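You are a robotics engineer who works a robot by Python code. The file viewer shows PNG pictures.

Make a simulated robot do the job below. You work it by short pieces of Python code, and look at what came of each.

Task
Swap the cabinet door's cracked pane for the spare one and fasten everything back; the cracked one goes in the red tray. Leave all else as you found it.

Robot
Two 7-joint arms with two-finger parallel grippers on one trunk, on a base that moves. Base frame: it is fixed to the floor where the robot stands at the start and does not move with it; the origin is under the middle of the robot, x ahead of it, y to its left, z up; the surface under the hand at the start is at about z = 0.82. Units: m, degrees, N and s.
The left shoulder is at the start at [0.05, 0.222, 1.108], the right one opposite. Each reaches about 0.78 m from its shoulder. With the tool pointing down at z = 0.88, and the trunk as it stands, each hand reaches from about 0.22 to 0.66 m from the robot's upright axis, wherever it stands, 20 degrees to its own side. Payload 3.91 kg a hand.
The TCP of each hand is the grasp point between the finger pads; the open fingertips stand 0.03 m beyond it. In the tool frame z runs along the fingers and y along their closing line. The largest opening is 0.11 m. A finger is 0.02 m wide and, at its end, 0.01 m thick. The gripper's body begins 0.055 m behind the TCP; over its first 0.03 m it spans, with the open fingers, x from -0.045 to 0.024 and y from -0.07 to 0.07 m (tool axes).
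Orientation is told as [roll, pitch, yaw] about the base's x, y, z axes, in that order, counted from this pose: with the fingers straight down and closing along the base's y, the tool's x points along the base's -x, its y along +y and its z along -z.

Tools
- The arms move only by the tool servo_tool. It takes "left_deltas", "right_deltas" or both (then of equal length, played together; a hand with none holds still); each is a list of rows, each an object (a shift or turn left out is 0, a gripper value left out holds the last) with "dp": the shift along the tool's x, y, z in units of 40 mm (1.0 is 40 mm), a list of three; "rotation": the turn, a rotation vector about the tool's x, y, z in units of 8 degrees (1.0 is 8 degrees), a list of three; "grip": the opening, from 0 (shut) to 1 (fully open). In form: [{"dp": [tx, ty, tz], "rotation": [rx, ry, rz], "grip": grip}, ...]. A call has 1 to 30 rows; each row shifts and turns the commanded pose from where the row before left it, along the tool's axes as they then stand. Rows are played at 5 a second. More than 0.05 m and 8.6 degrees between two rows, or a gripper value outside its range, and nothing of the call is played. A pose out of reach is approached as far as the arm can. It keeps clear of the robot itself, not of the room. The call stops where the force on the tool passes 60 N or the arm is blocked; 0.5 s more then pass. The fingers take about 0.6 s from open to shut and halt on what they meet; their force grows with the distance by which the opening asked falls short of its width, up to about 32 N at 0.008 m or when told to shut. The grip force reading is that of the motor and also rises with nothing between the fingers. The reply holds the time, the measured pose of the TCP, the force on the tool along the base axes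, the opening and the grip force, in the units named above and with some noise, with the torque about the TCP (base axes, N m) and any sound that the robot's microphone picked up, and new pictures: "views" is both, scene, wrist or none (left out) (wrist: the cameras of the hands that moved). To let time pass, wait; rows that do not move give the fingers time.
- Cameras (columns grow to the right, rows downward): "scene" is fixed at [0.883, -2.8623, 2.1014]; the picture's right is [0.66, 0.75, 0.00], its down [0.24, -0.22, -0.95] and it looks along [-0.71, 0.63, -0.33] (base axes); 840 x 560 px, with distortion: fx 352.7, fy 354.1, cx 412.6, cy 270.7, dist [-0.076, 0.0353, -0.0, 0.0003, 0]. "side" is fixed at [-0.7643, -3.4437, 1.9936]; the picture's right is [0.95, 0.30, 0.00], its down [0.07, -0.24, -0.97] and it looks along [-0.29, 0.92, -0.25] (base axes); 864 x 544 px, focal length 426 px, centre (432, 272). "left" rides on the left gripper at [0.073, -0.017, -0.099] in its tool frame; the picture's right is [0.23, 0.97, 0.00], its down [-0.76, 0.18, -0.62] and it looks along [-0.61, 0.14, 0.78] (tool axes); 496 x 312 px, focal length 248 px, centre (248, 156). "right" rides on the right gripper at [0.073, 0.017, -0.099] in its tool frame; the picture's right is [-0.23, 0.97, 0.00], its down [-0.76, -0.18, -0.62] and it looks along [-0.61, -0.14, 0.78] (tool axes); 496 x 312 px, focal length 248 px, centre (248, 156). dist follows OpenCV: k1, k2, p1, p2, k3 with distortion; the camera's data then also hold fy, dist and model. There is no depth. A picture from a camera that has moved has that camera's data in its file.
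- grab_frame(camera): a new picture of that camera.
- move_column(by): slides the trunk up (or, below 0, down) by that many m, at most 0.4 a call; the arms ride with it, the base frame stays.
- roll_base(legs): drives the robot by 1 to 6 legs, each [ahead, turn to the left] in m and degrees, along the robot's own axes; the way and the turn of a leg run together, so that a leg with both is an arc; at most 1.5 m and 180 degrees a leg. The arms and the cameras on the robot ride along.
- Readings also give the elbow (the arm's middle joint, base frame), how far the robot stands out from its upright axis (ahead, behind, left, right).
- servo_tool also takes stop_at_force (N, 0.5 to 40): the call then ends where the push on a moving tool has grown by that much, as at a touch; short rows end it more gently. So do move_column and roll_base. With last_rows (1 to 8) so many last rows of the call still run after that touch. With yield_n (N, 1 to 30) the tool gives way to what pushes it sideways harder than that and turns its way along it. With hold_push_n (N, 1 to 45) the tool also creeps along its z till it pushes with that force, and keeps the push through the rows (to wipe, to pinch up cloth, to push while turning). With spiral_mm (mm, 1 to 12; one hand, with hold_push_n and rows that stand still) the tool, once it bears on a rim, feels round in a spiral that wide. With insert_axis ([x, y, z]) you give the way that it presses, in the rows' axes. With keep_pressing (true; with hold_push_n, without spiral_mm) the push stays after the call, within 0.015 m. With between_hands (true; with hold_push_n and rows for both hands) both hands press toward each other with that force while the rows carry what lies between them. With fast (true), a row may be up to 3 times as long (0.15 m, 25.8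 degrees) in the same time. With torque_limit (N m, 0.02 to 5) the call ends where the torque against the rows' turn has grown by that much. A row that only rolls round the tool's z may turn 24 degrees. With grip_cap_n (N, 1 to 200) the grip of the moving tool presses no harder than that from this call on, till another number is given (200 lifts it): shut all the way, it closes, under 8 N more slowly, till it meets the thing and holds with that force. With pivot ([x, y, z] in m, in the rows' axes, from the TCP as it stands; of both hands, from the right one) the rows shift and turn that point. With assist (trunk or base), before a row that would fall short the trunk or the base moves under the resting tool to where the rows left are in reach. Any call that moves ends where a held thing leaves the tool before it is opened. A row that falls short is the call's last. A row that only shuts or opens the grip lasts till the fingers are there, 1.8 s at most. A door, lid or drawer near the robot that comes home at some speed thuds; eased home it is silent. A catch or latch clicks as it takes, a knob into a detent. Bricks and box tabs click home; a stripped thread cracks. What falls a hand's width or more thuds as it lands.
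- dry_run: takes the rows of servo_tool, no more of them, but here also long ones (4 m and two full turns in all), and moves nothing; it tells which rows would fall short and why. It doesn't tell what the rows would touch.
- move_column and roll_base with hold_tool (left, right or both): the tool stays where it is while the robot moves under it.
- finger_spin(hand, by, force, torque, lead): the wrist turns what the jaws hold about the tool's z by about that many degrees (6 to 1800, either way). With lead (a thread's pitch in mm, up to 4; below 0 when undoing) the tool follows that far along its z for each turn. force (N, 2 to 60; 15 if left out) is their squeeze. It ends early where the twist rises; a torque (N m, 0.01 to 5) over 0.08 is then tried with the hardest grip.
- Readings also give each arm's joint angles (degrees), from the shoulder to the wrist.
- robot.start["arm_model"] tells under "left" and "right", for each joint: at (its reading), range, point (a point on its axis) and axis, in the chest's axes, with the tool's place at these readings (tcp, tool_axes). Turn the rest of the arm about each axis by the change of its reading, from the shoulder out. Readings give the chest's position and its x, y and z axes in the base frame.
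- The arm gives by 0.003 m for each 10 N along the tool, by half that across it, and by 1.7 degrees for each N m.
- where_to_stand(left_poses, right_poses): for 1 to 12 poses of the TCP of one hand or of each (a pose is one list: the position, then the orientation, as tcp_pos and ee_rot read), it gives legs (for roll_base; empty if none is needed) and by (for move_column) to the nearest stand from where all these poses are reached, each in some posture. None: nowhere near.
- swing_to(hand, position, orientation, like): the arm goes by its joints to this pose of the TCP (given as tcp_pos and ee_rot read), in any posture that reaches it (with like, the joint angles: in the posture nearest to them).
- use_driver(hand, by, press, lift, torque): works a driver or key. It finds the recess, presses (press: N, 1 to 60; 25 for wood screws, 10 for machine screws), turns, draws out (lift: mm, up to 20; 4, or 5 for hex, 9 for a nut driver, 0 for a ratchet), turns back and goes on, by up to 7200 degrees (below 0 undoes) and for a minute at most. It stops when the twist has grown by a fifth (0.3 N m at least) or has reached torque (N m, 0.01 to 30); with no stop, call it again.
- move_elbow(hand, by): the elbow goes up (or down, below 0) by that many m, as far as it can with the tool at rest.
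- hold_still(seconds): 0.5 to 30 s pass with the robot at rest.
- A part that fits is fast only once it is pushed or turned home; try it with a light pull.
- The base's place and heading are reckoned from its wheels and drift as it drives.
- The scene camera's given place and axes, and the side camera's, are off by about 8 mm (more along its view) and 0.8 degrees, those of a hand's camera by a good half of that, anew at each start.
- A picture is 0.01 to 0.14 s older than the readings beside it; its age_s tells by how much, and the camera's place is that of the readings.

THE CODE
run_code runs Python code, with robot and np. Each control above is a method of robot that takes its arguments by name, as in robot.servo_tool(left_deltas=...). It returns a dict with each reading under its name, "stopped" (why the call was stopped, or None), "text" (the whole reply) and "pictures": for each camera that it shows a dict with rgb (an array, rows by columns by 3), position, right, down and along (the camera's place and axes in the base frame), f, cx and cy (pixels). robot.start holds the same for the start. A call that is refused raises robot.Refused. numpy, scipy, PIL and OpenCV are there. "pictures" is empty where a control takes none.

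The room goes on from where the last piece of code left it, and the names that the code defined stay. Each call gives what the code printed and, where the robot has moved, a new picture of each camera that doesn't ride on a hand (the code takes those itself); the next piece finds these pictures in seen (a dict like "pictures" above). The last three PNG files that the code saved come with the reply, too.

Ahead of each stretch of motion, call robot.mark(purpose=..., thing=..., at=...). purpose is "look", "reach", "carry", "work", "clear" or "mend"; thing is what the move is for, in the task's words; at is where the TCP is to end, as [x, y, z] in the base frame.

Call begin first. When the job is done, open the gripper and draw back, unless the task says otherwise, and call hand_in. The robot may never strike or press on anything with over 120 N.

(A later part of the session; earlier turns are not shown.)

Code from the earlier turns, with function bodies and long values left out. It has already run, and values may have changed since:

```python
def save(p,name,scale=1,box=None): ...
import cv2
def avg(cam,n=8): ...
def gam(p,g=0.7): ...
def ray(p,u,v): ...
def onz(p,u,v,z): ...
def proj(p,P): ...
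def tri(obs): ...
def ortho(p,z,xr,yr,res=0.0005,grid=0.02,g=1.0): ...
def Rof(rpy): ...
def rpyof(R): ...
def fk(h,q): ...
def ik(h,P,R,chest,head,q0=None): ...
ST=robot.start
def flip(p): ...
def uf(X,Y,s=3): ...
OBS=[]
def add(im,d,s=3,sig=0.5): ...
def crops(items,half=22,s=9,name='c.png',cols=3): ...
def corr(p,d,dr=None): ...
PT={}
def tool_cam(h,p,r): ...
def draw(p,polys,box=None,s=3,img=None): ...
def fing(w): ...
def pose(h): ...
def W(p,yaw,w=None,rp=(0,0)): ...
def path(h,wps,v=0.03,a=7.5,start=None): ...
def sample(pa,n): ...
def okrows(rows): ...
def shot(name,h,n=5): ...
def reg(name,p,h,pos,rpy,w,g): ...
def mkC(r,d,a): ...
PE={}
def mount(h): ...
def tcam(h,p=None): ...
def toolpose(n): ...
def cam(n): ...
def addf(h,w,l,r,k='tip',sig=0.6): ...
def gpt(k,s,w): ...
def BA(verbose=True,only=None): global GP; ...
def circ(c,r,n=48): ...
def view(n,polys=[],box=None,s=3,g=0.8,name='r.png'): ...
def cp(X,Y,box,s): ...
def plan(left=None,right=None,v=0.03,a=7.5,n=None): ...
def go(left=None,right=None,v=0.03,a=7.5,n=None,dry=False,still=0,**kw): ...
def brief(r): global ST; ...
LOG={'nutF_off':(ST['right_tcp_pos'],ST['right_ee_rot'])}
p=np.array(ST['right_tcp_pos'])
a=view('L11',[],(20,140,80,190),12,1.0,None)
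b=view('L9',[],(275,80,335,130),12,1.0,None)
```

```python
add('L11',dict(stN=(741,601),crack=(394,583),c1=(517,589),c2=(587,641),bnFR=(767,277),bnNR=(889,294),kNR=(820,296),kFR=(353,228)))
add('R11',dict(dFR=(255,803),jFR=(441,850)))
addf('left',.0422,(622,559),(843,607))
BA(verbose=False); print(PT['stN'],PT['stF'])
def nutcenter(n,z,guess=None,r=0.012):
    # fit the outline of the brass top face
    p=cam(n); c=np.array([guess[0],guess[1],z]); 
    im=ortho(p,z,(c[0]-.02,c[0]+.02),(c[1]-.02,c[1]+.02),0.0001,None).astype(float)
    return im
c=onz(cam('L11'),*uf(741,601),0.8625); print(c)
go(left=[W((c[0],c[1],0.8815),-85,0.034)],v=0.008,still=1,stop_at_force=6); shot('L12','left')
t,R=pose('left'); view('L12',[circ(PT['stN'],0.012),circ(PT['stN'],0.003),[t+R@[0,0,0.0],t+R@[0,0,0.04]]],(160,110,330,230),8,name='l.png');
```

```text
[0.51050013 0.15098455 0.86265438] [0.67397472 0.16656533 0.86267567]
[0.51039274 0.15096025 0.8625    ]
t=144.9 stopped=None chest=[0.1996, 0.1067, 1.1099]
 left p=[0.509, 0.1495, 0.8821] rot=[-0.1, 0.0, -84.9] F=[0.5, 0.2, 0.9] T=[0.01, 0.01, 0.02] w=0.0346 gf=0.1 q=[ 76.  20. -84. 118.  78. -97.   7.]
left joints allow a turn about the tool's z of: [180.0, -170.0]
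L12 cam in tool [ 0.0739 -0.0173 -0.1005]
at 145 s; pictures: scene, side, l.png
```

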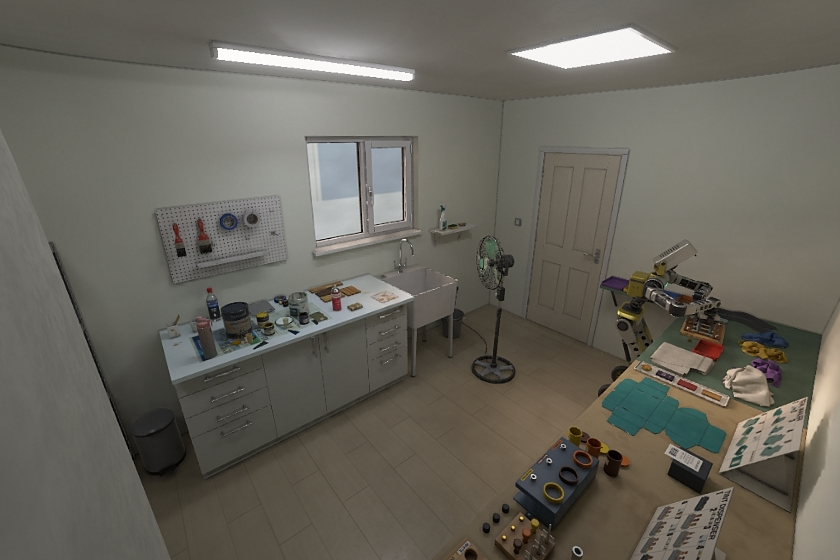

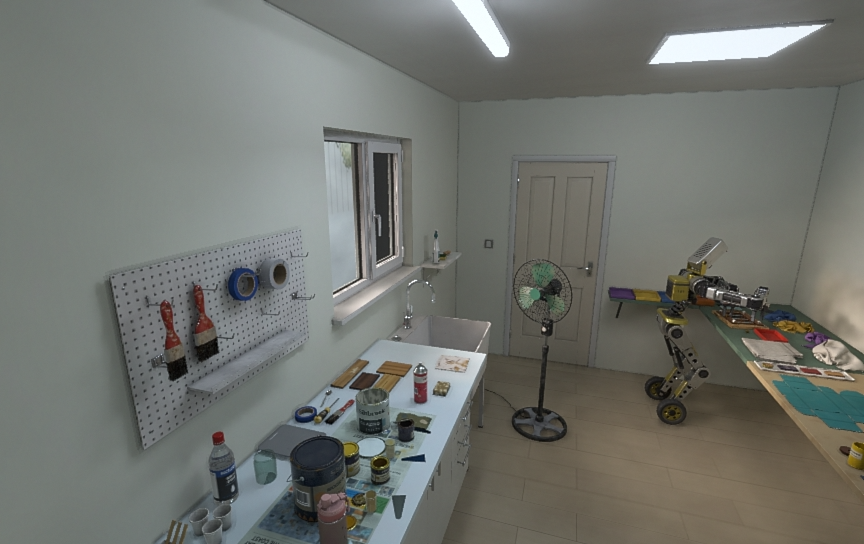

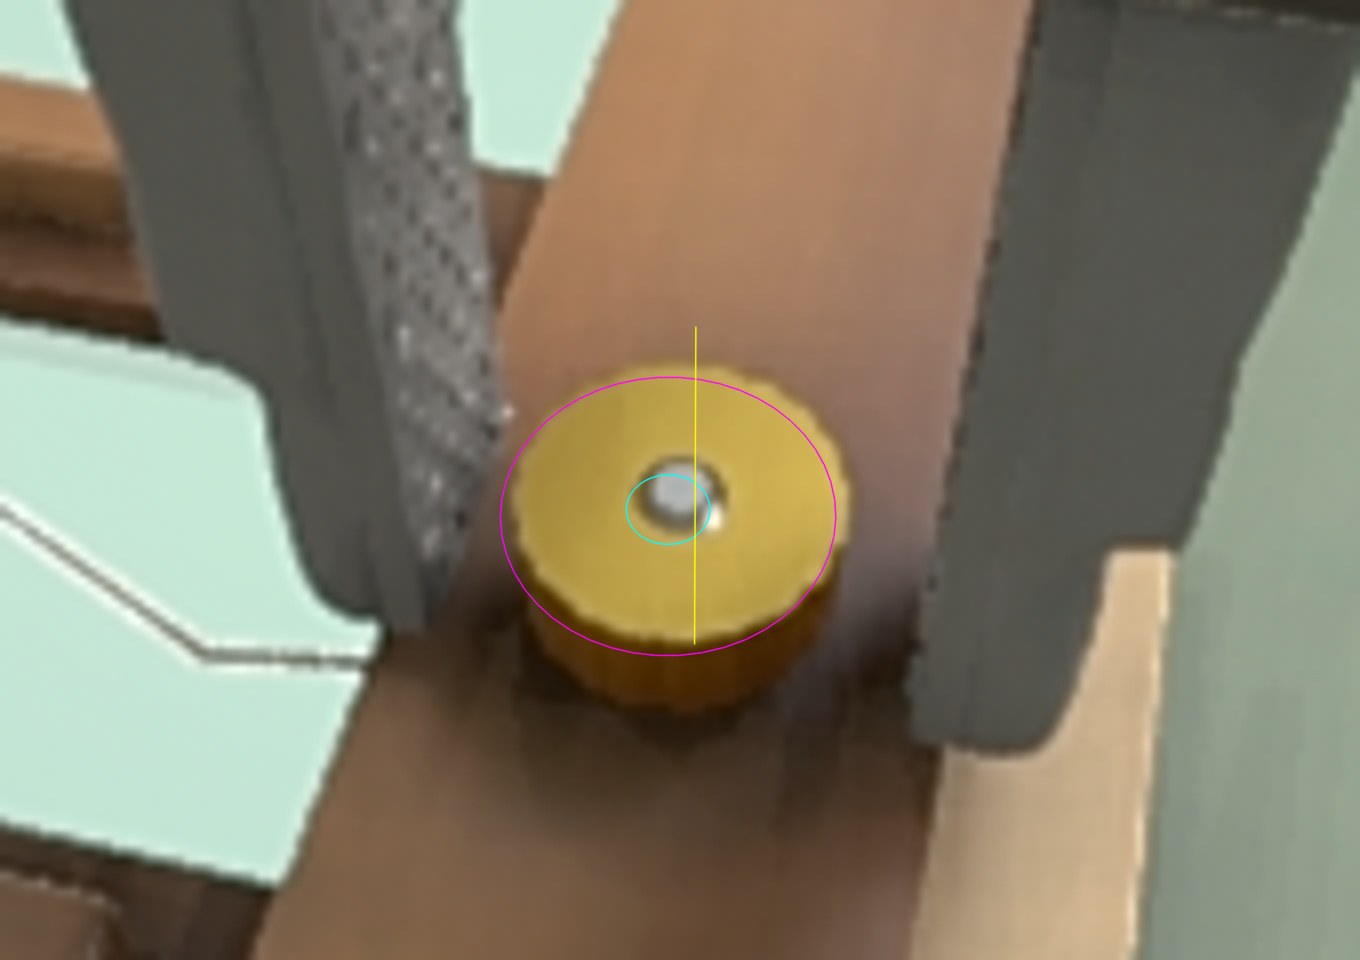

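```python
b=(160,110,330,230)
c=onz(cam('L12'),*cp(680,496,b,8),0.8625); t,R=pose('left'); print(c,'in tool',R.T@(c-t))
OBS.append(('L12','stN',*cp(680,496,b,8),0.4))
robot.mark(purpose='work',thing='near thumb nut of the cabinet door',at=[c[0],c[1],0.881])
go(left=[W((c[0],c[1],0.8815),-85,0.028)],n=2)
LOG['nutN_start']=(ST['left_tcp_pos'],ST['left_ee_rot'])
r=robot.finger_spin(hand='left',by=-1800,force=20,torque=0.6,lead=-1.0); brief(r)
shot('L13','left'); t,R=pose('left')
view('L13',[[t+R@[0,0,0.0],t+R@[0,0,0.04]]],(160,110,330,230),6,name='l.png');
```

```text
[0.51005752 0.14956446 0.8625    ] in tool [-0.0000298   0.00109327  0.01959812]
t=145.4 stopped=None chest=[0.1996, 0.1067, 1.1098]
 left p=[0.5109, 0.1517, 0.8823] rot=[-0.1, 0.0, -84.9] F=[0.2, 0.9, -0.1] T=[0.0, -0.03, -0.03] w=0.0285 gf=0.1 q=[ 76.  20. -84. 118.  79. -97.   7.]
left joints allow a turn about the tool's z of: [180.0, -170.0]
t=214.1 stopped=None chest=[0.1996, 0.1067, 1.1098]
 left p=[0.5106, 0.1508, 0.8854] rot=[-0.5, -0.4, 64.9] F=[0.5, -0.7, -0.6] T=[-0.03, 0.02, 0.02] w=0.0361 gf=0.1 q=[  57.   15.  -66.  119.   66. -116.  151.]
fingers rolled: -1050.0 | strokes: 7
L13 cam in tool [ 0.0758 -0.0164 -0.0992]
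at 214 s; pictures: scene, side, l.png
```

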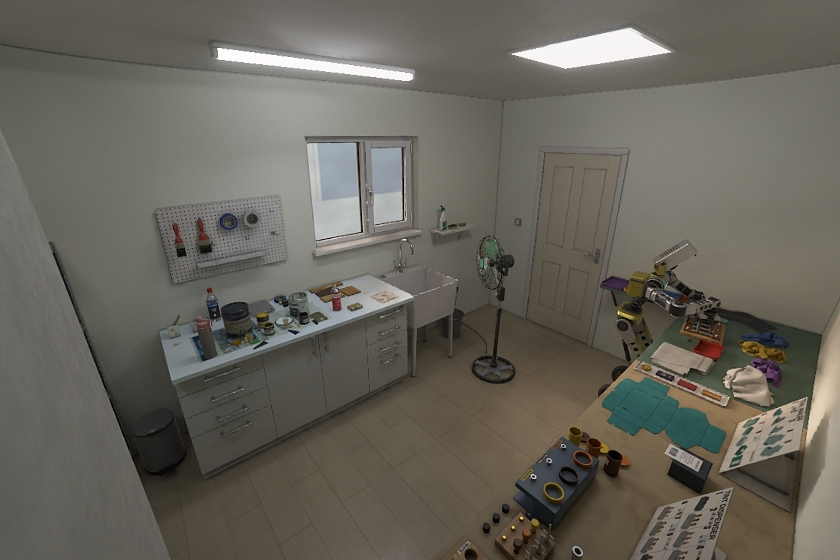

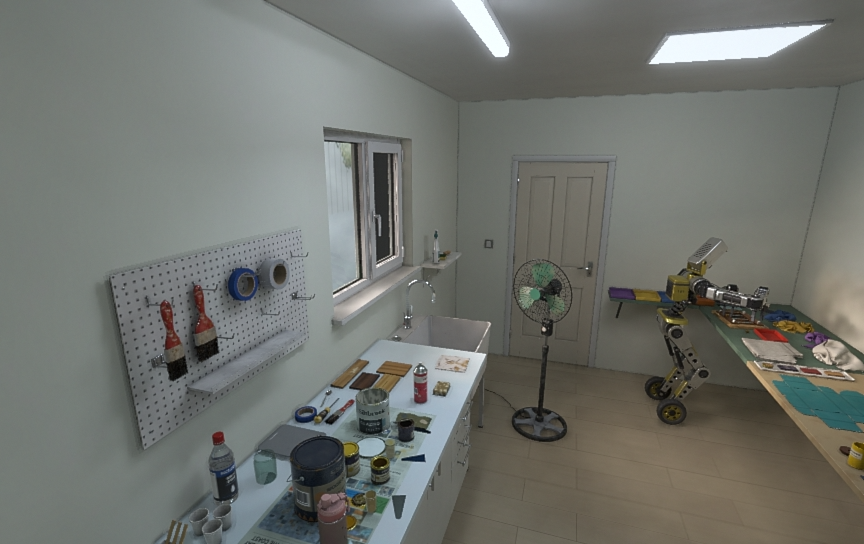

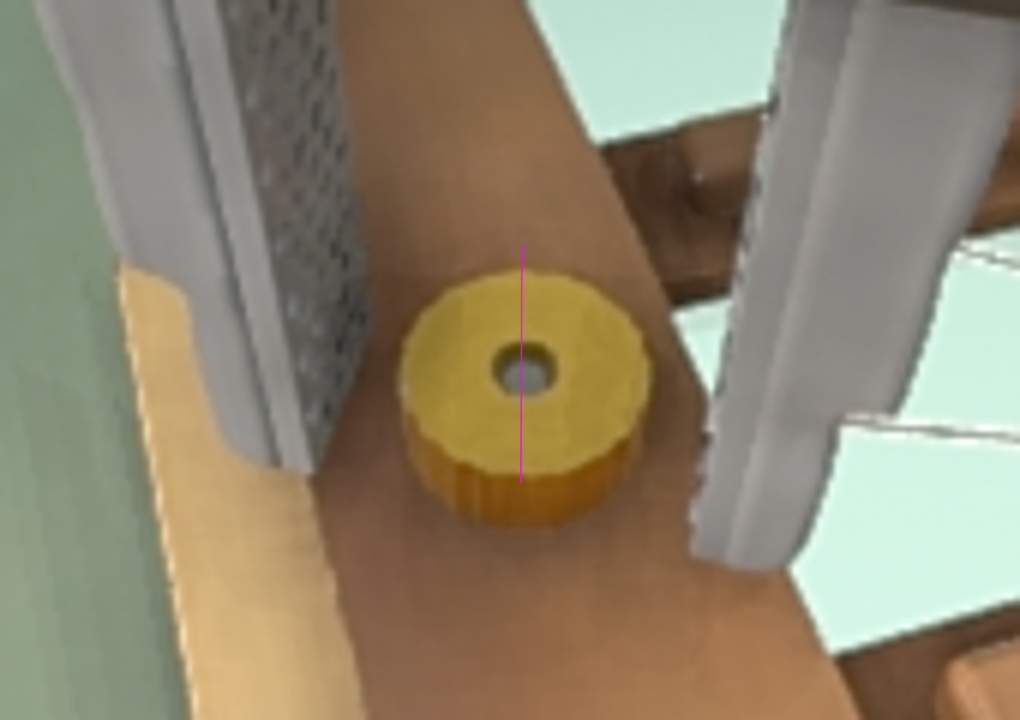

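```python
r=robot.finger_spin(hand='left',by=-1800,force=15,lead=-1.0); brief(r)
shot('L14','left'); t,R=pose('left')
view('L14',[[t+R@[0,0,0.0],t+R@[0,0,0.04]]],(160,110,330,230),6,name='l.png');
```

```text
t=253.9 stopped=it has come off its thread and is still held chest=[0.1988, 0.1064, 1.1074]
 left p=[0.5102, 0.1512, 0.8906] rot=[-0.4, -0.7, 65.3] F=[0.2, -0.3, -0.2] T=[0.04, 0.03, 0.0] w=0.023 gf=13.0 q=[  64.   17.  -71.  119.   71. -111.  155.]
 right p=[0.6217, -0.0617, 0.9361] rot=[-0.4, 0.2, -60.1] F=[0.2, 0.3, 0.0] T=[0.02, -0.01, 0.0] w=0.0597 gf=0.1 q=[ 90.  51. -86. 112. -89.  94. -54.]
fingers rolled: -540.0 | strokes: 4 | stopped: it has come off its thread and is still held
L14 cam in tool [ 0.0755 -0.0174 -0.0988]
at 254 s; pictures: scene, side, l.png
```

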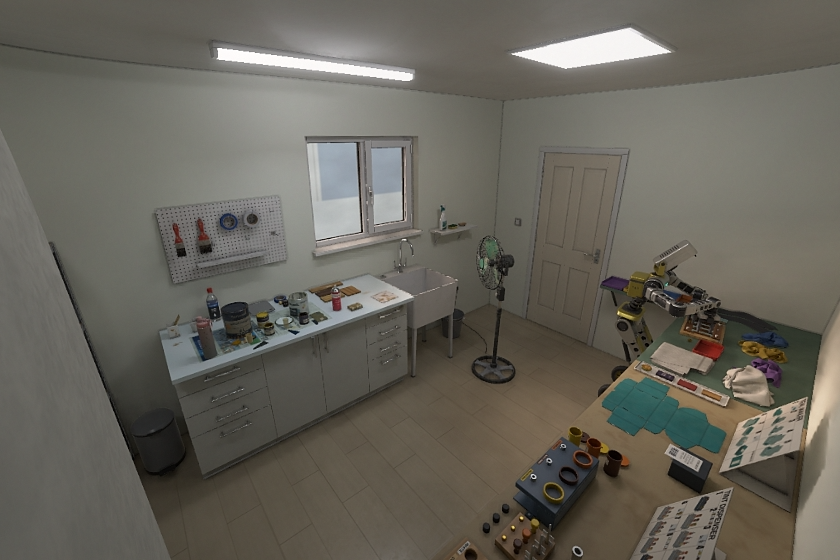

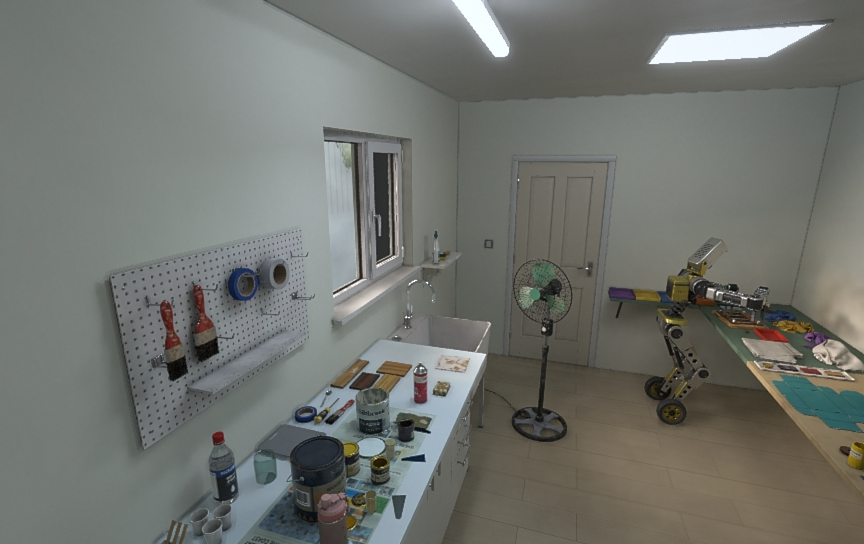

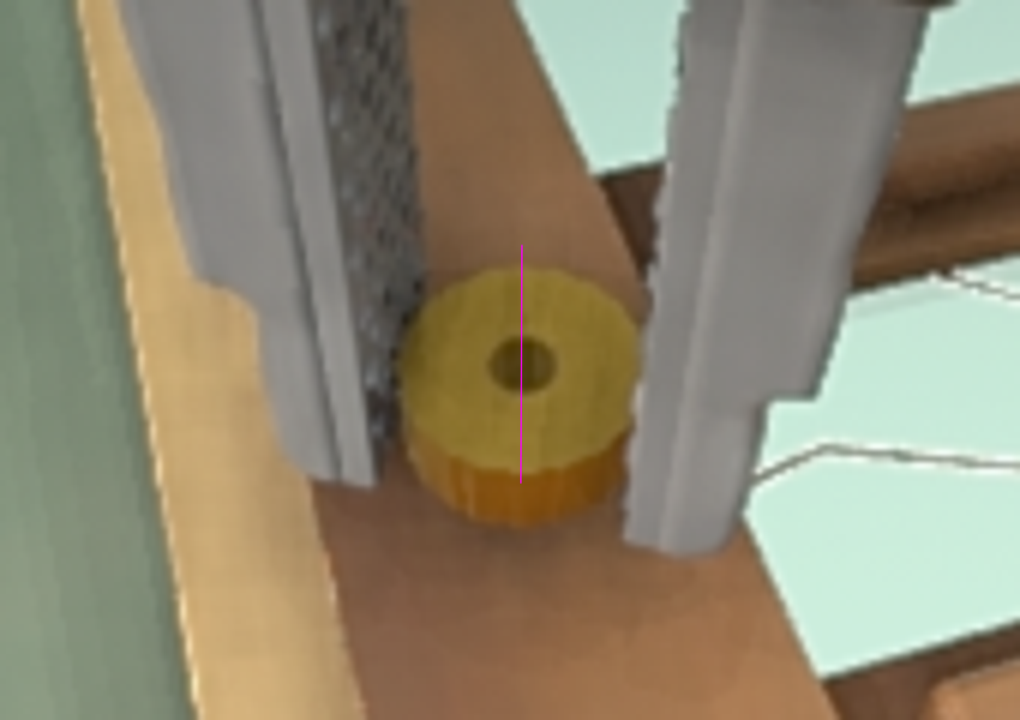

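```python
LOG['nutN_off']=(ST['left_tcp_pos'],ST['left_ee_rot'])
p=np.array(ST['left_tcp_pos'])
robot.mark(purpose='carry',thing='near thumb nut',at=[0.50,0.42,0.853])
go(left=[W(p+[0,0,0.015],65.3,rp=(-.4,-.7))],n=2)
lw=[W(p+[0,0.04,0.028],57),W((0.50,0.38,0.912),12),W((0.50,0.42,0.866),0)]
rw=[W((0.64,-0.02,0.935),-66,0.06),W((0.674,0.1665,0.905),-84.4,0.056)]
go(left=lw,right=rw,dry=True)
go(left=lw,right=rw,still=1); shot('L15','left'); shot('R15','right')
view('L15',name='l.png'); view('R15',[circ(PT['stF'],0.003)]);
```

```text
t=254.8 stopped=None chest=[0.198, 0.1059, 1.1096]
 left p=[0.5111, 0.1497, 0.9066] rot=[-0.4, -0.7, 65.3] F=[-0.1, 0.6, 0.3] T=[-0.01, -0.03, 0.0] w=0.0229 gf=30.8 q=[  68.   17.  -72.  119.   75. -110.  157.]
 right p=[0.6216, -0.0615, 0.9363] rot=[-0.3, 0.1, -60.1] F=[0.4, -0.7, -0.3] T=[-0.02, -0.02, 0.01] w=0.0597 gf=0.0 q=[ 89.  51. -86. 112. -89.  94. -54.]
left joints allow a turn about the tool's z of: [330.0, -10.0]
11 every row is in reach
t=257.4 stopped=None chest=[0.1982, 0.1059, 1.1099]
 left p=[0.4985, 0.4194, 0.865] rot=[0.2, 0.3, -0.1] F=[-0.2, 0.2, 0.6] T=[-0.01, 0.0, -0.02] w=0.0229 gf=30.8 q=[ 67.  76. -77. 129.  80. -87.  48.]
 right p=[0.6721, 0.1686, 0.9057] rot=[-0.3, 0.1, -84.5] F=[0.3, 0.5, 1.3] T=[-0.02, -0.01, 0.02] w=0.0563 gf=0.0 q=[ 87.   6. -88.  73. -93.  90. -24.]
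left joints allow a turn about the tool's z of: [220.0, -120.0] | right joints allow a turn about the tool's z of: [200.0, -140.0]
L15 cam in tool [ 0.0746 -0.0169 -0.1008]
R15 cam in tool [ 0.0735  0.0198 -0.0961]
at 257 s; pictures: scene, side, l.png, r.png
```

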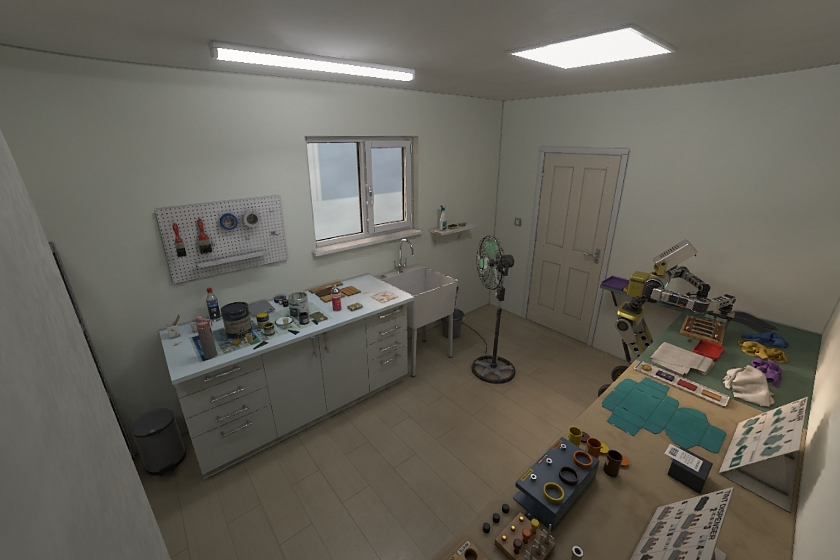

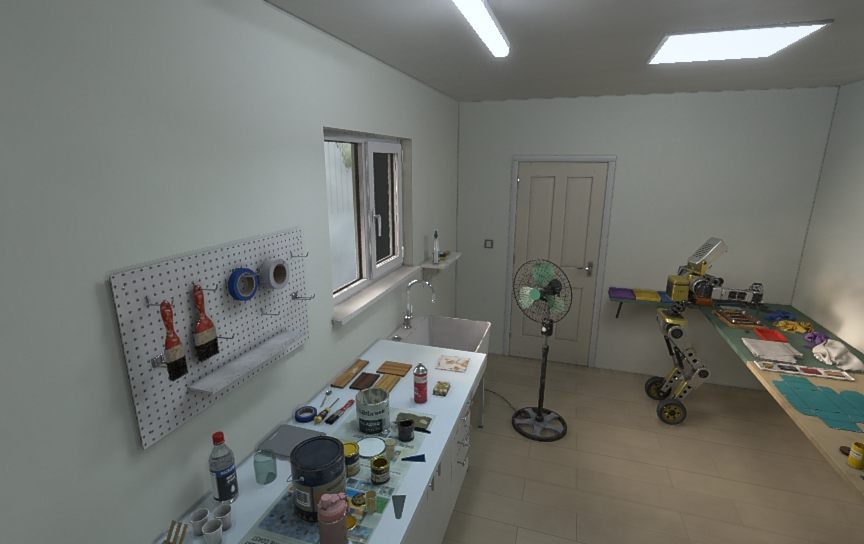

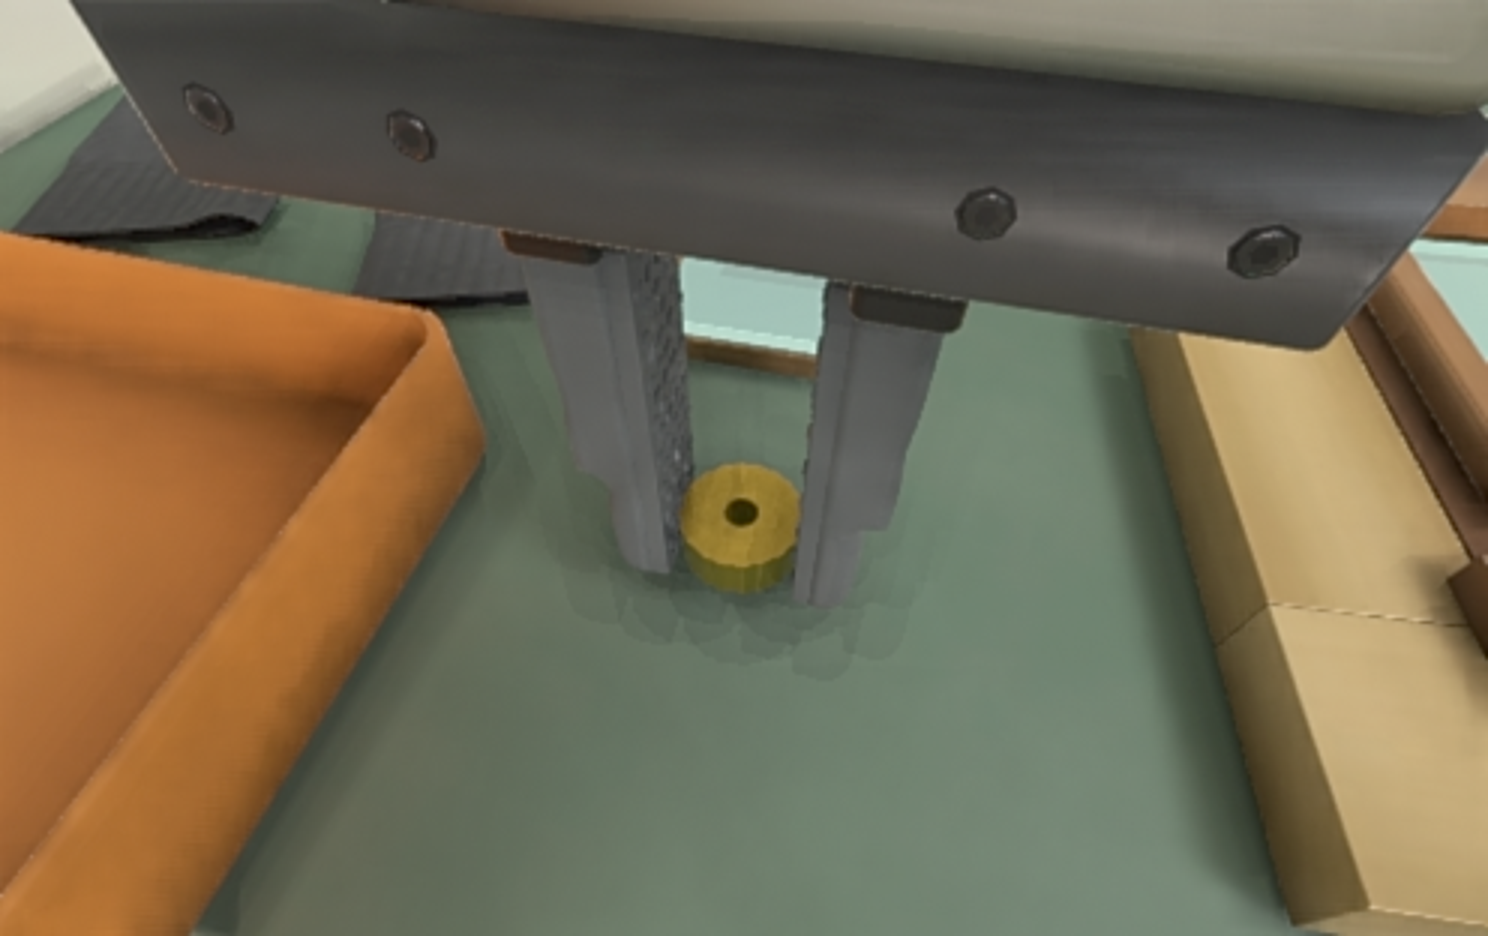

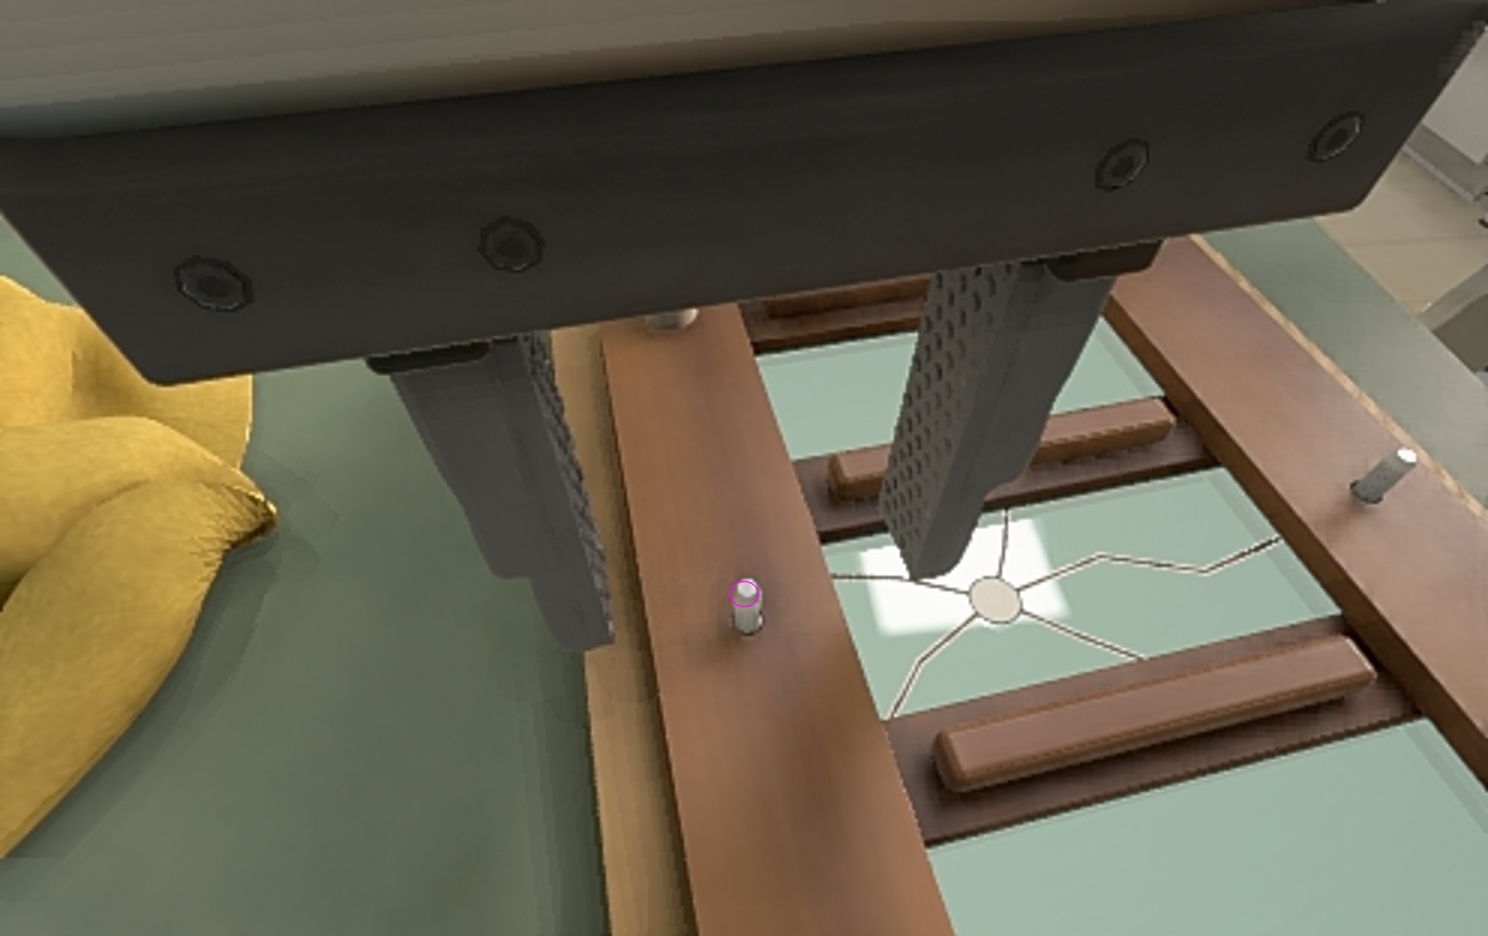

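```python
p=np.array(ST['left_tcp_pos'])
go(left=[W((p[0],p[1],0.848),0)],v=0.003,stop_at_force=2.5)
LOG['nutN_down']=(ST['left_tcp_pos'],ST['left_ee_rot'])
def ortho2(p,z,c,yaw,xr,yr,res=0.0002,grid=0.01,g=0.8,lab=1):
    # top view on plane z; up = direction yaw, left = +90 deg; coordinates in mm from c
    xs=np.arange(xr[1],xr[0],-res); ys=np.arange(yr[1],yr[0],-res)
    X,Y=np.meshgrid(xs,ys,indexing='ij'); a=np.radians(yaw)
    uv=proj(p,np.stack([c[0]+X*np.cos(a)-Y*np.sin(a),c[1]+X*np.sin(a)+Y*np.cos(a),np.full_like(X,z)],-1)).astype(np.float32)
    im=cv2.remap(p['rgb'],uv[...,0],uv[...,1],cv2.INTER_CUBIC); im=np.ascontiguousarray((255*(im/255.)**g).astype(np.uint8))
    if grid:
        gx=np.arange(np.ceil(xr[0]/grid),xr[1]/grid); gy=np.arange(np.ceil(yr[0]/grid),yr[1]/grid)
        for i in gx:
            r=int(round((xr[1]-i*grid)/res))
            if i%lab==0: cv2.putText(im,'%d'%round(i*grid*1e3),(2,r+4),0,0.4,(255,255,0),1)
            for j in gy: cv2.drawMarker(im,(int(round((yr[1]-j*grid)/res)),r),(255,0,255) if (i and j) else (0,0,255),cv2.MARKER_CROSS,5,1)
        for j in gy:
            if j%lab==0: cv2.putText(im,'%d'%round(j*grid*1e3),(int(round((yr[1]-j*grid)/res))-10,12),0,0.4,(255,255,0),1)
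    return im
add('R15',dict(stF=(747,590),stN=(1408,455),crack=(995,601),c1=(1101,556),c2=(1207,571),c3=(920,663)))
BA(verbose=False); print(PE['R15'],PT['stF'],PT['stN'])
t,R=toolpose('R15'); print(t)
save(ortho2(cam('R15'),0.848,PT['stF'],5.6,(-0.06,0.05),(-0.13,0.09),0.0002,0.01),'r.png')
```

```text
t=259.3 stopped=stopped in row 7 (left hand): the force on the tool changed by as much as was asked; the commanded pose now lies on the row's line, as far along as the tool got chest=[0.1981, 0.1059, 1.1099]
 left p=[0.4989, 0.421, 0.8521] rot=[-0.1, -0.2, 0.0] F=[0.6, 0.0, 0.4] T=[0.0, -0.05, 0.0] w=0.0229 gf=30.7 q=[ 65.  76. -78. 128.  78. -84.  48.]
left joints allow a turn about the tool's z of: [220.0, -120.0] | stopped in row 7 (left hand): the force on the tool changed by as much as was asked; the commanded pose now lies on the row's line, as far along as the tool got
[ 0.0004247   0.00022855 -0.00061984  0.00008772 -0.00097368 -0.00020151] [0.67374333 0.16656701 0.86270911] [0.51014809 0.15105706 0.86342106]
[0.6725247  0.16882855 0.90508016]
at 259 s; pictures: scene, side, r.png
```

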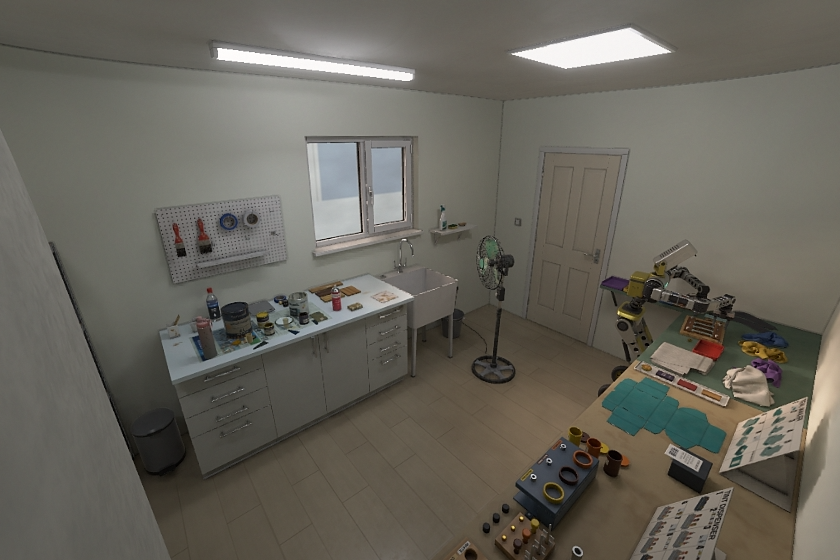

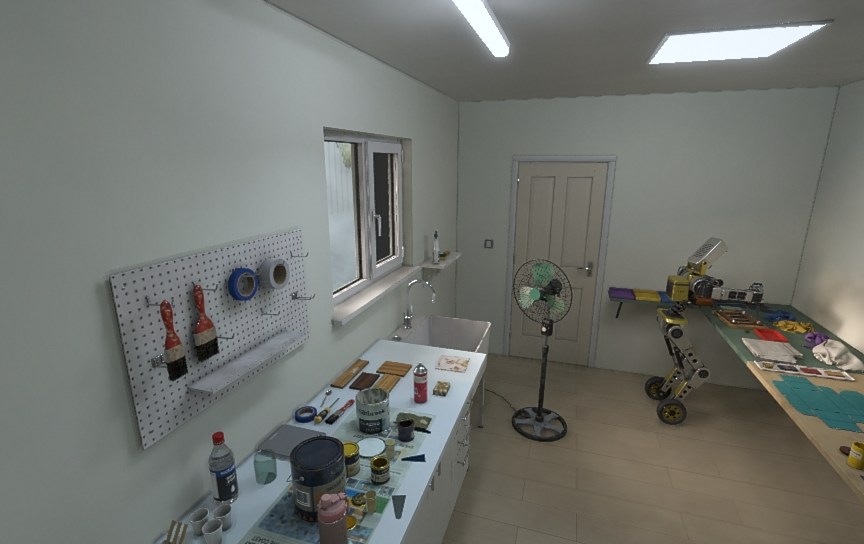

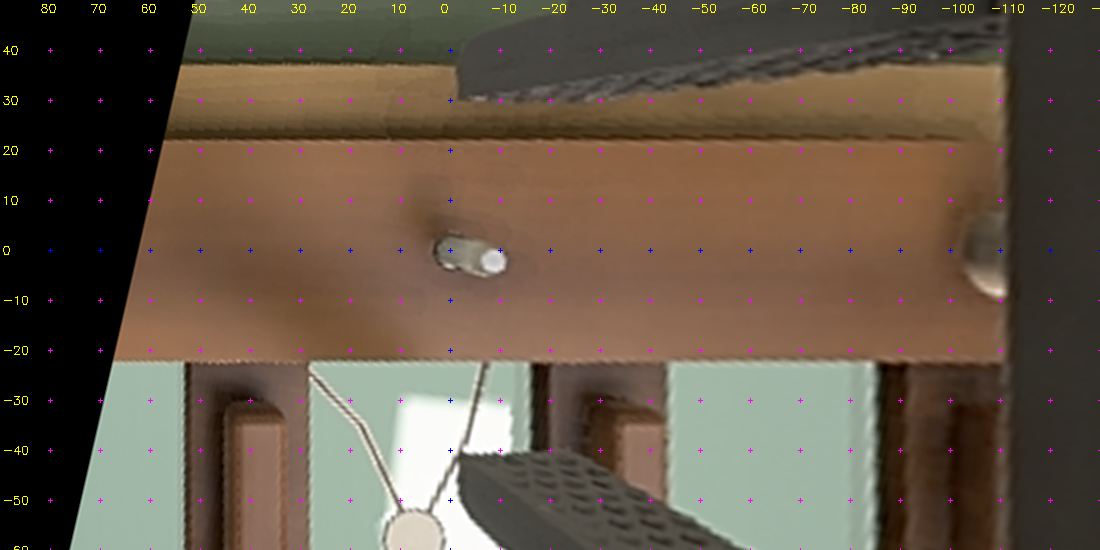

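```python
def tgt(h,n,P): # target for go(), corrected by the picture's estimate of where the hand really stands
    return np.array(P)-toolpose(n)[0]+np.array(ST[h+'_tcp_pos'])
robot.mark(purpose='clear',thing='near thumb nut',at=[0.505,0.37,0.92])
p=np.array(ST['left_tcp_pos'])
go(left=[W(p,0,0.038)],n=1); shot('L16','left')
robot.mark(purpose='reach',thing='far retaining strip of the cabinet door',at=[0.6737,0.1666,0.8705])
T=tgt('right','R15',[0.6737,0.1666,0.877])
go(left=[W(p+[0,0,0.032],-3,0.045),W((0.505,0.37,0.925),-35,0.056)],right=[W(T+[0,0,0.012],-84.4),W(T,-84.4)],still=1)
shot('R17','right'); shot('L17','left')
save(ortho2(cam('R17'),0.848,PT['stF'],5.6,(-0.06,0.05),(-0.13,0.09),0.0002,0.01),'r.png'); view('L17',name='l.png');
```

```text
t=259.8 stopped=None chest=[0.1981, 0.1059, 1.1099]
 left p=[0.4983, 0.4207, 0.8521] rot=[-0.1, -0.2, 0.0] F=[-0.9, 0.2, -0.2] T=[0.0, 0.0, 0.0] w=0.0381 gf=0.0 q=[ 65.  76. -78. 129.  78. -84.  48.]
left joints allow a turn about the tool's z of: [220.0, -120.0]
L16 cam in tool [ 0.0736 -0.0178 -0.0999]
t=261.8 stopped=None chest=[0.1981, 0.1059, 1.1099]
 left p=[0.506, 0.3688, 0.9271] rot=[0.1, -0.1, -34.8] F=[0.1, -0.6, -0.3] T=[0.01, 0.0, -0.01] w=0.0561 gf=0.0 q=[ 74.  66. -70. 132.  88. -98.  25.]
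 right p=[0.6746, 0.1666, 0.8764] rot=[-0.3, 0.2, -84.4] F=[-0.6, -0.3, 0.2] T=[0.0, 0.01, -0.01] w=0.0563 gf=0.1 q=[ 84.   6. -90.  72. -95.  88. -24.]
left joints allow a turn about the tool's z of: [190.0, -140.0] | right joints allow a turn about the tool's z of: [200.0, -140.0]
R17 cam in tool [ 0.072   0.0174 -0.096 ]
L17 cam in tool [ 0.0742 -0.0194 -0.0997]
at 262 s; pictures: scene, side, r.png, l.png
```

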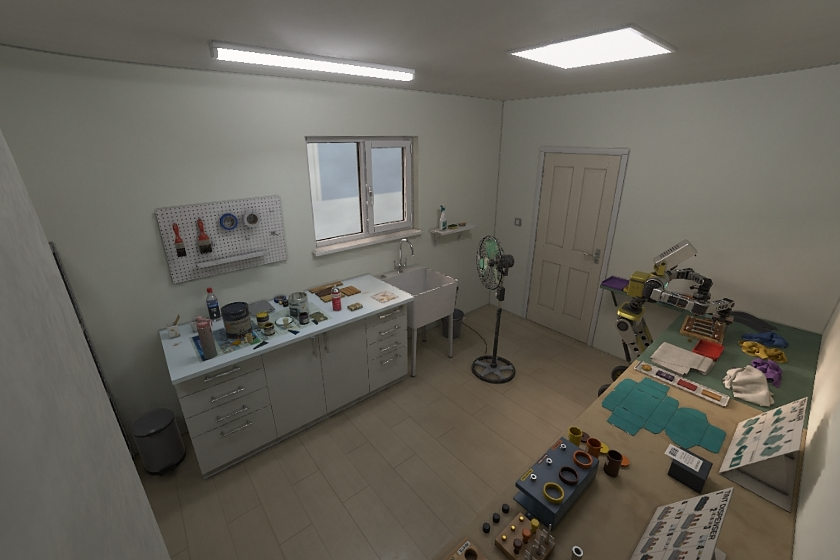

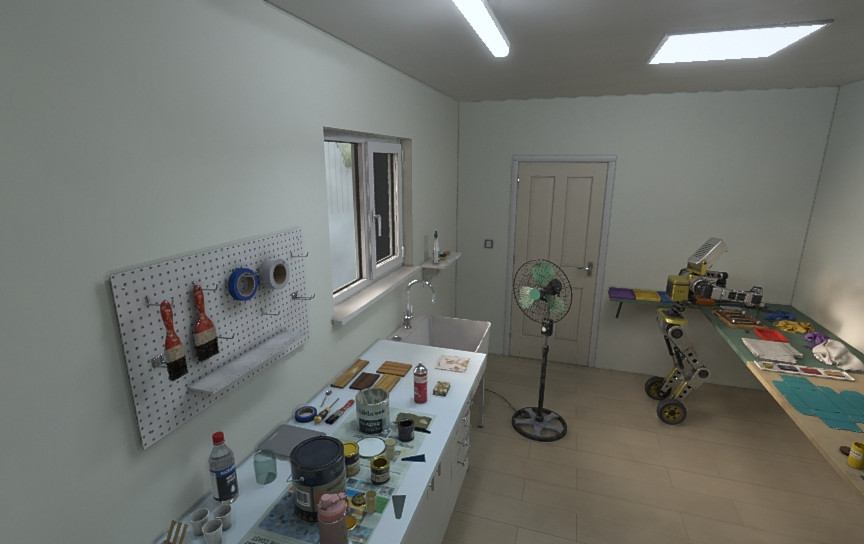

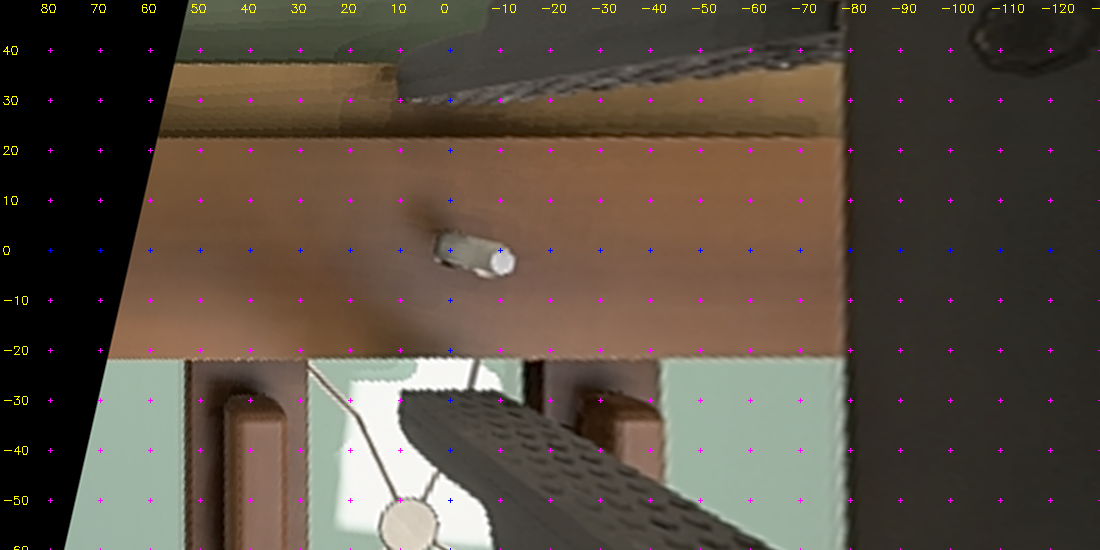

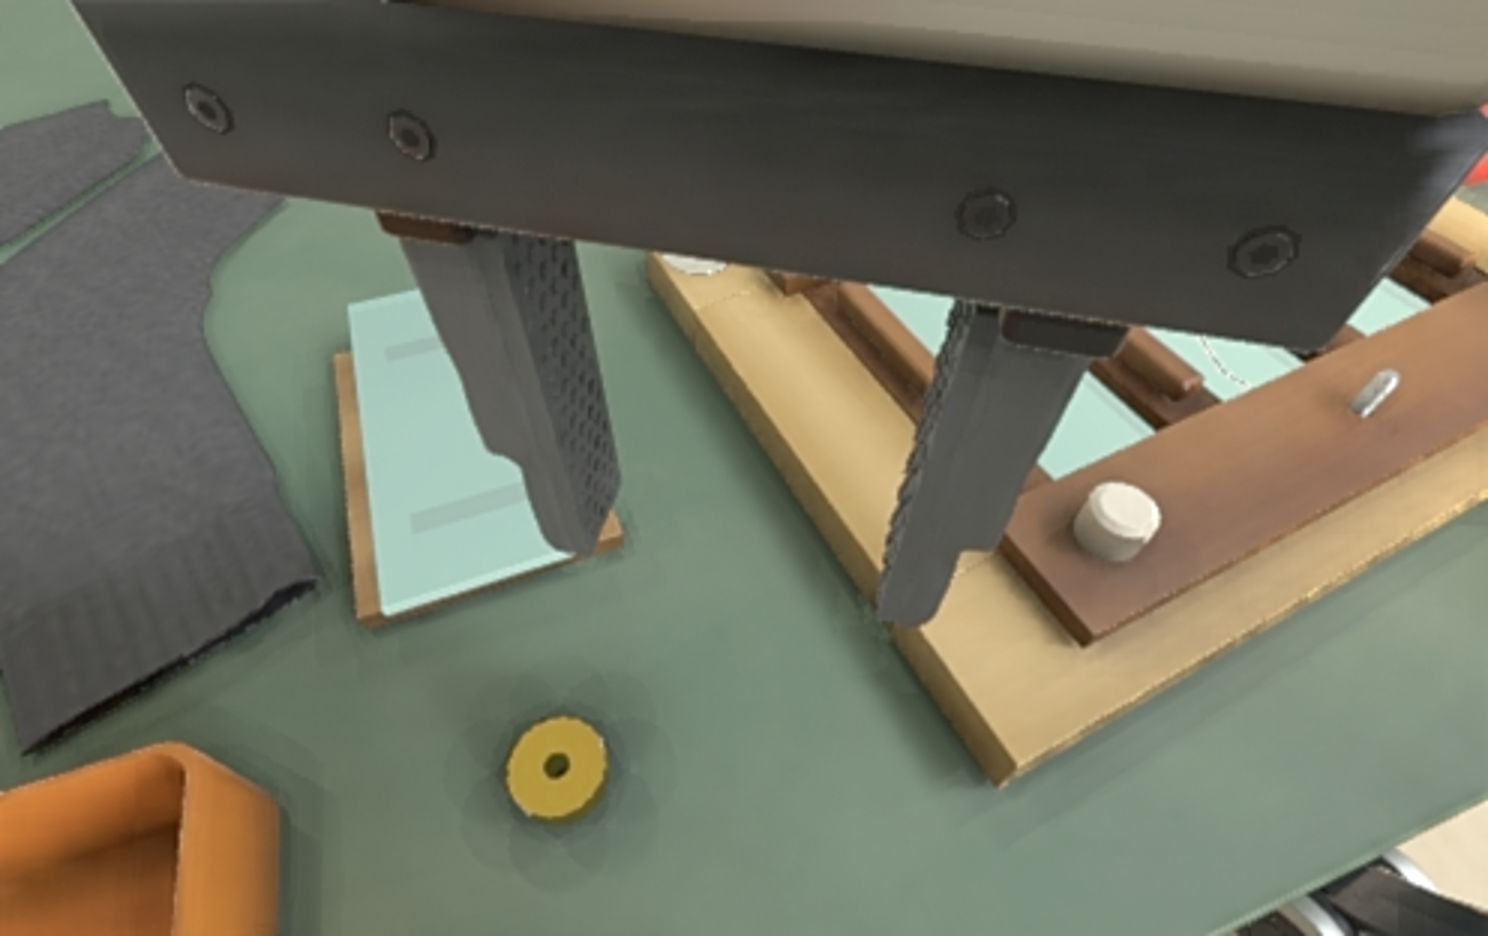

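```python
p=np.array(ST['right_tcp_pos'])
go(right=[W((0.6743,0.1664,0.8703),-84.4,0.050)],n=3)
def grip(h,w,n=3,**kw):
    r=robot.servo_tool(**{h+'_deltas':[dict(grip=w/0.11)]+[dict(dp=[0,0,0])]*n},**kw); brief(r); return r
grip('right',0.0)
shot('R18','right',8); LOG['batF_grasp']=(ST['right_tcp_pos'],ST['right_ee_rot'])
save(ortho2(cam('R18'),0.848,PT['stF'],5.6,(-0.06,0.05),(-0.13,0.09),0.0002,0.01),'r.png')
```

```text
t=263.2 stopped=None chest=[0.1981, 0.1059, 1.1099]
 right p=[0.6754, 0.1675, 0.8713] rot=[0.2, -0.1, -84.5] F=[0.0, 0.2, -0.4] T=[-0.02, -0.01, -0.03] w=0.0506 gf=0.0 q=[ 84.   6. -91.  73. -96.  87. -24.]
right joints allow a turn about the tool's z of: [200.0, -140.0]
t=264.4 stopped=None chest=[0.1981, 0.1059, 1.1099]
 right p=[0.6753, 0.1675, 0.8713] rot=[0.2, -0.1, -84.5] F=[-0.6, -0.1, -0.6] T=[0.02, -0.03, -0.02] w=0.0434 gf=32.6 q=[ 84.   6. -91.  73. -96.  87. -24.]
right joints allow a turn about the tool's z of: [200.0, -140.0]
R18 cam in tool [ 0.0717  0.0166 -0.0961]
at 264 s; pictures: scene, side, r.png
```

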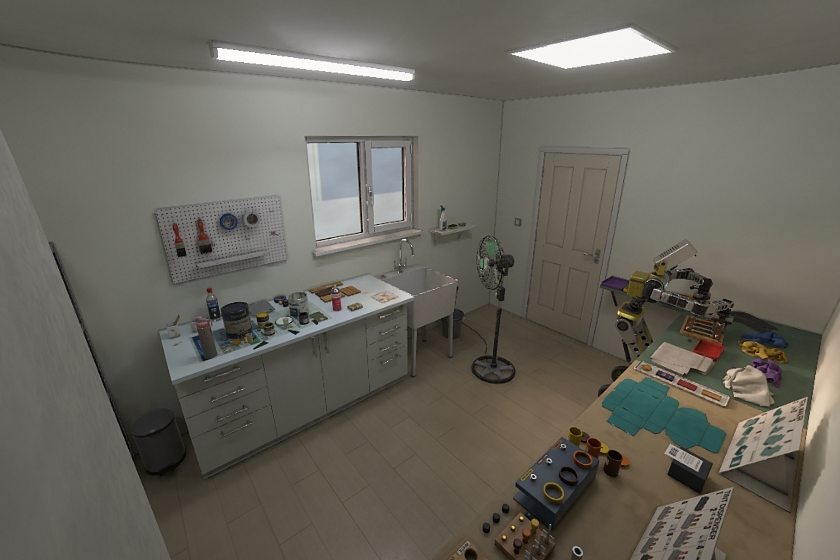

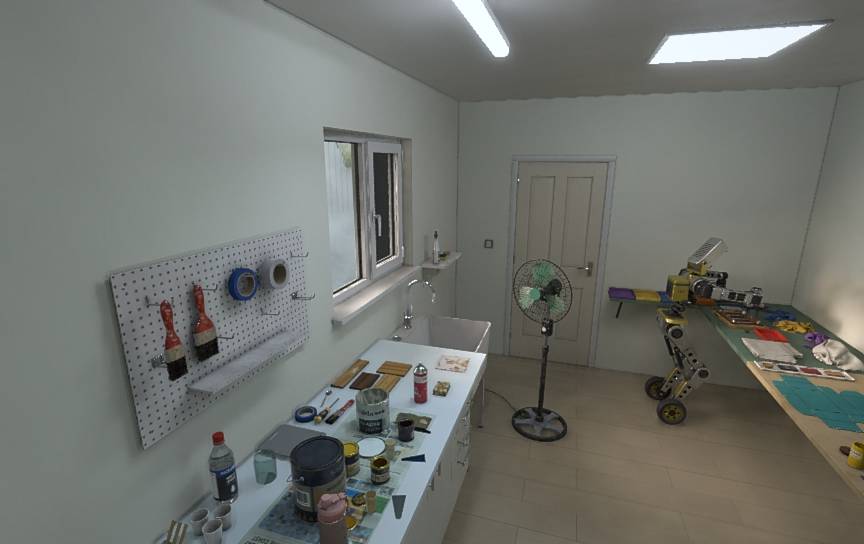

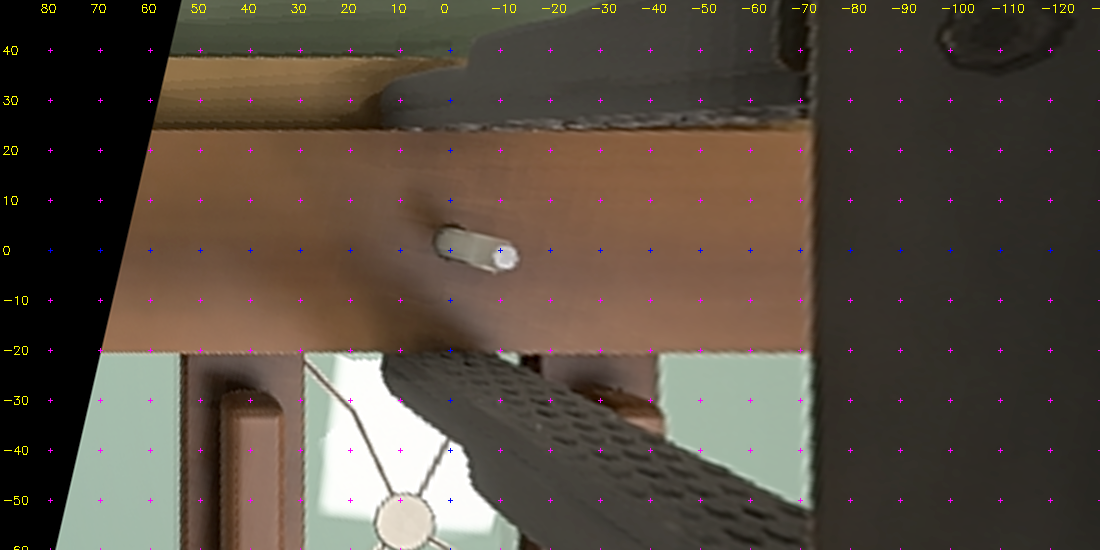

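```python
def here(h,d=(0,0,0),w=None,dyaw=0):
    e=ST[h+'_ee_rot']; return W(np.array(ST[h+'_tcp_pos'])+d,e[2]+dyaw,w,rp=e[:2])
robot.mark(purpose='carry',thing='far retaining strip',at=[0.805,-0.10,0.852])
go(right=[here('right',(0,0,0.033))],v=0.005,stop_at_force=8,still=2)
shot('R19','right',8); view('R19');
save(gam(avg('scene',8)),'s.png',12,(665,290,750,365))
```

```text
t=265.7 stopped=stopped in row 4 (right hand): the force on the tool changed by as much as was asked; the commanded pose now lies on the row's line, as far along as the tool got chest=[0.198, 0.1059, 1.11]
 right p=[0.6742, 0.1664, 0.8747] rot=[0.2, -0.1, -84.5] F=[0.5, -0.7, -0.1] T=[0.0, -0.02, 0.01] w=0.0434 gf=32.3 q=[ 84.   6. -90.  73. -96.  87. -24.]
right joints allow a turn about the tool's z of: [200.0, -140.0] | heard: pop, pop | stopped in row 4 (right hand): the force on the tool changed by as much as was asked; the commanded pose now lies on the row's line, as far along as the tool got
R19 cam in tool [ 0.0715  0.0175 -0.0984]
at 266 s; pictures: scene, side, r.png, s.png
```

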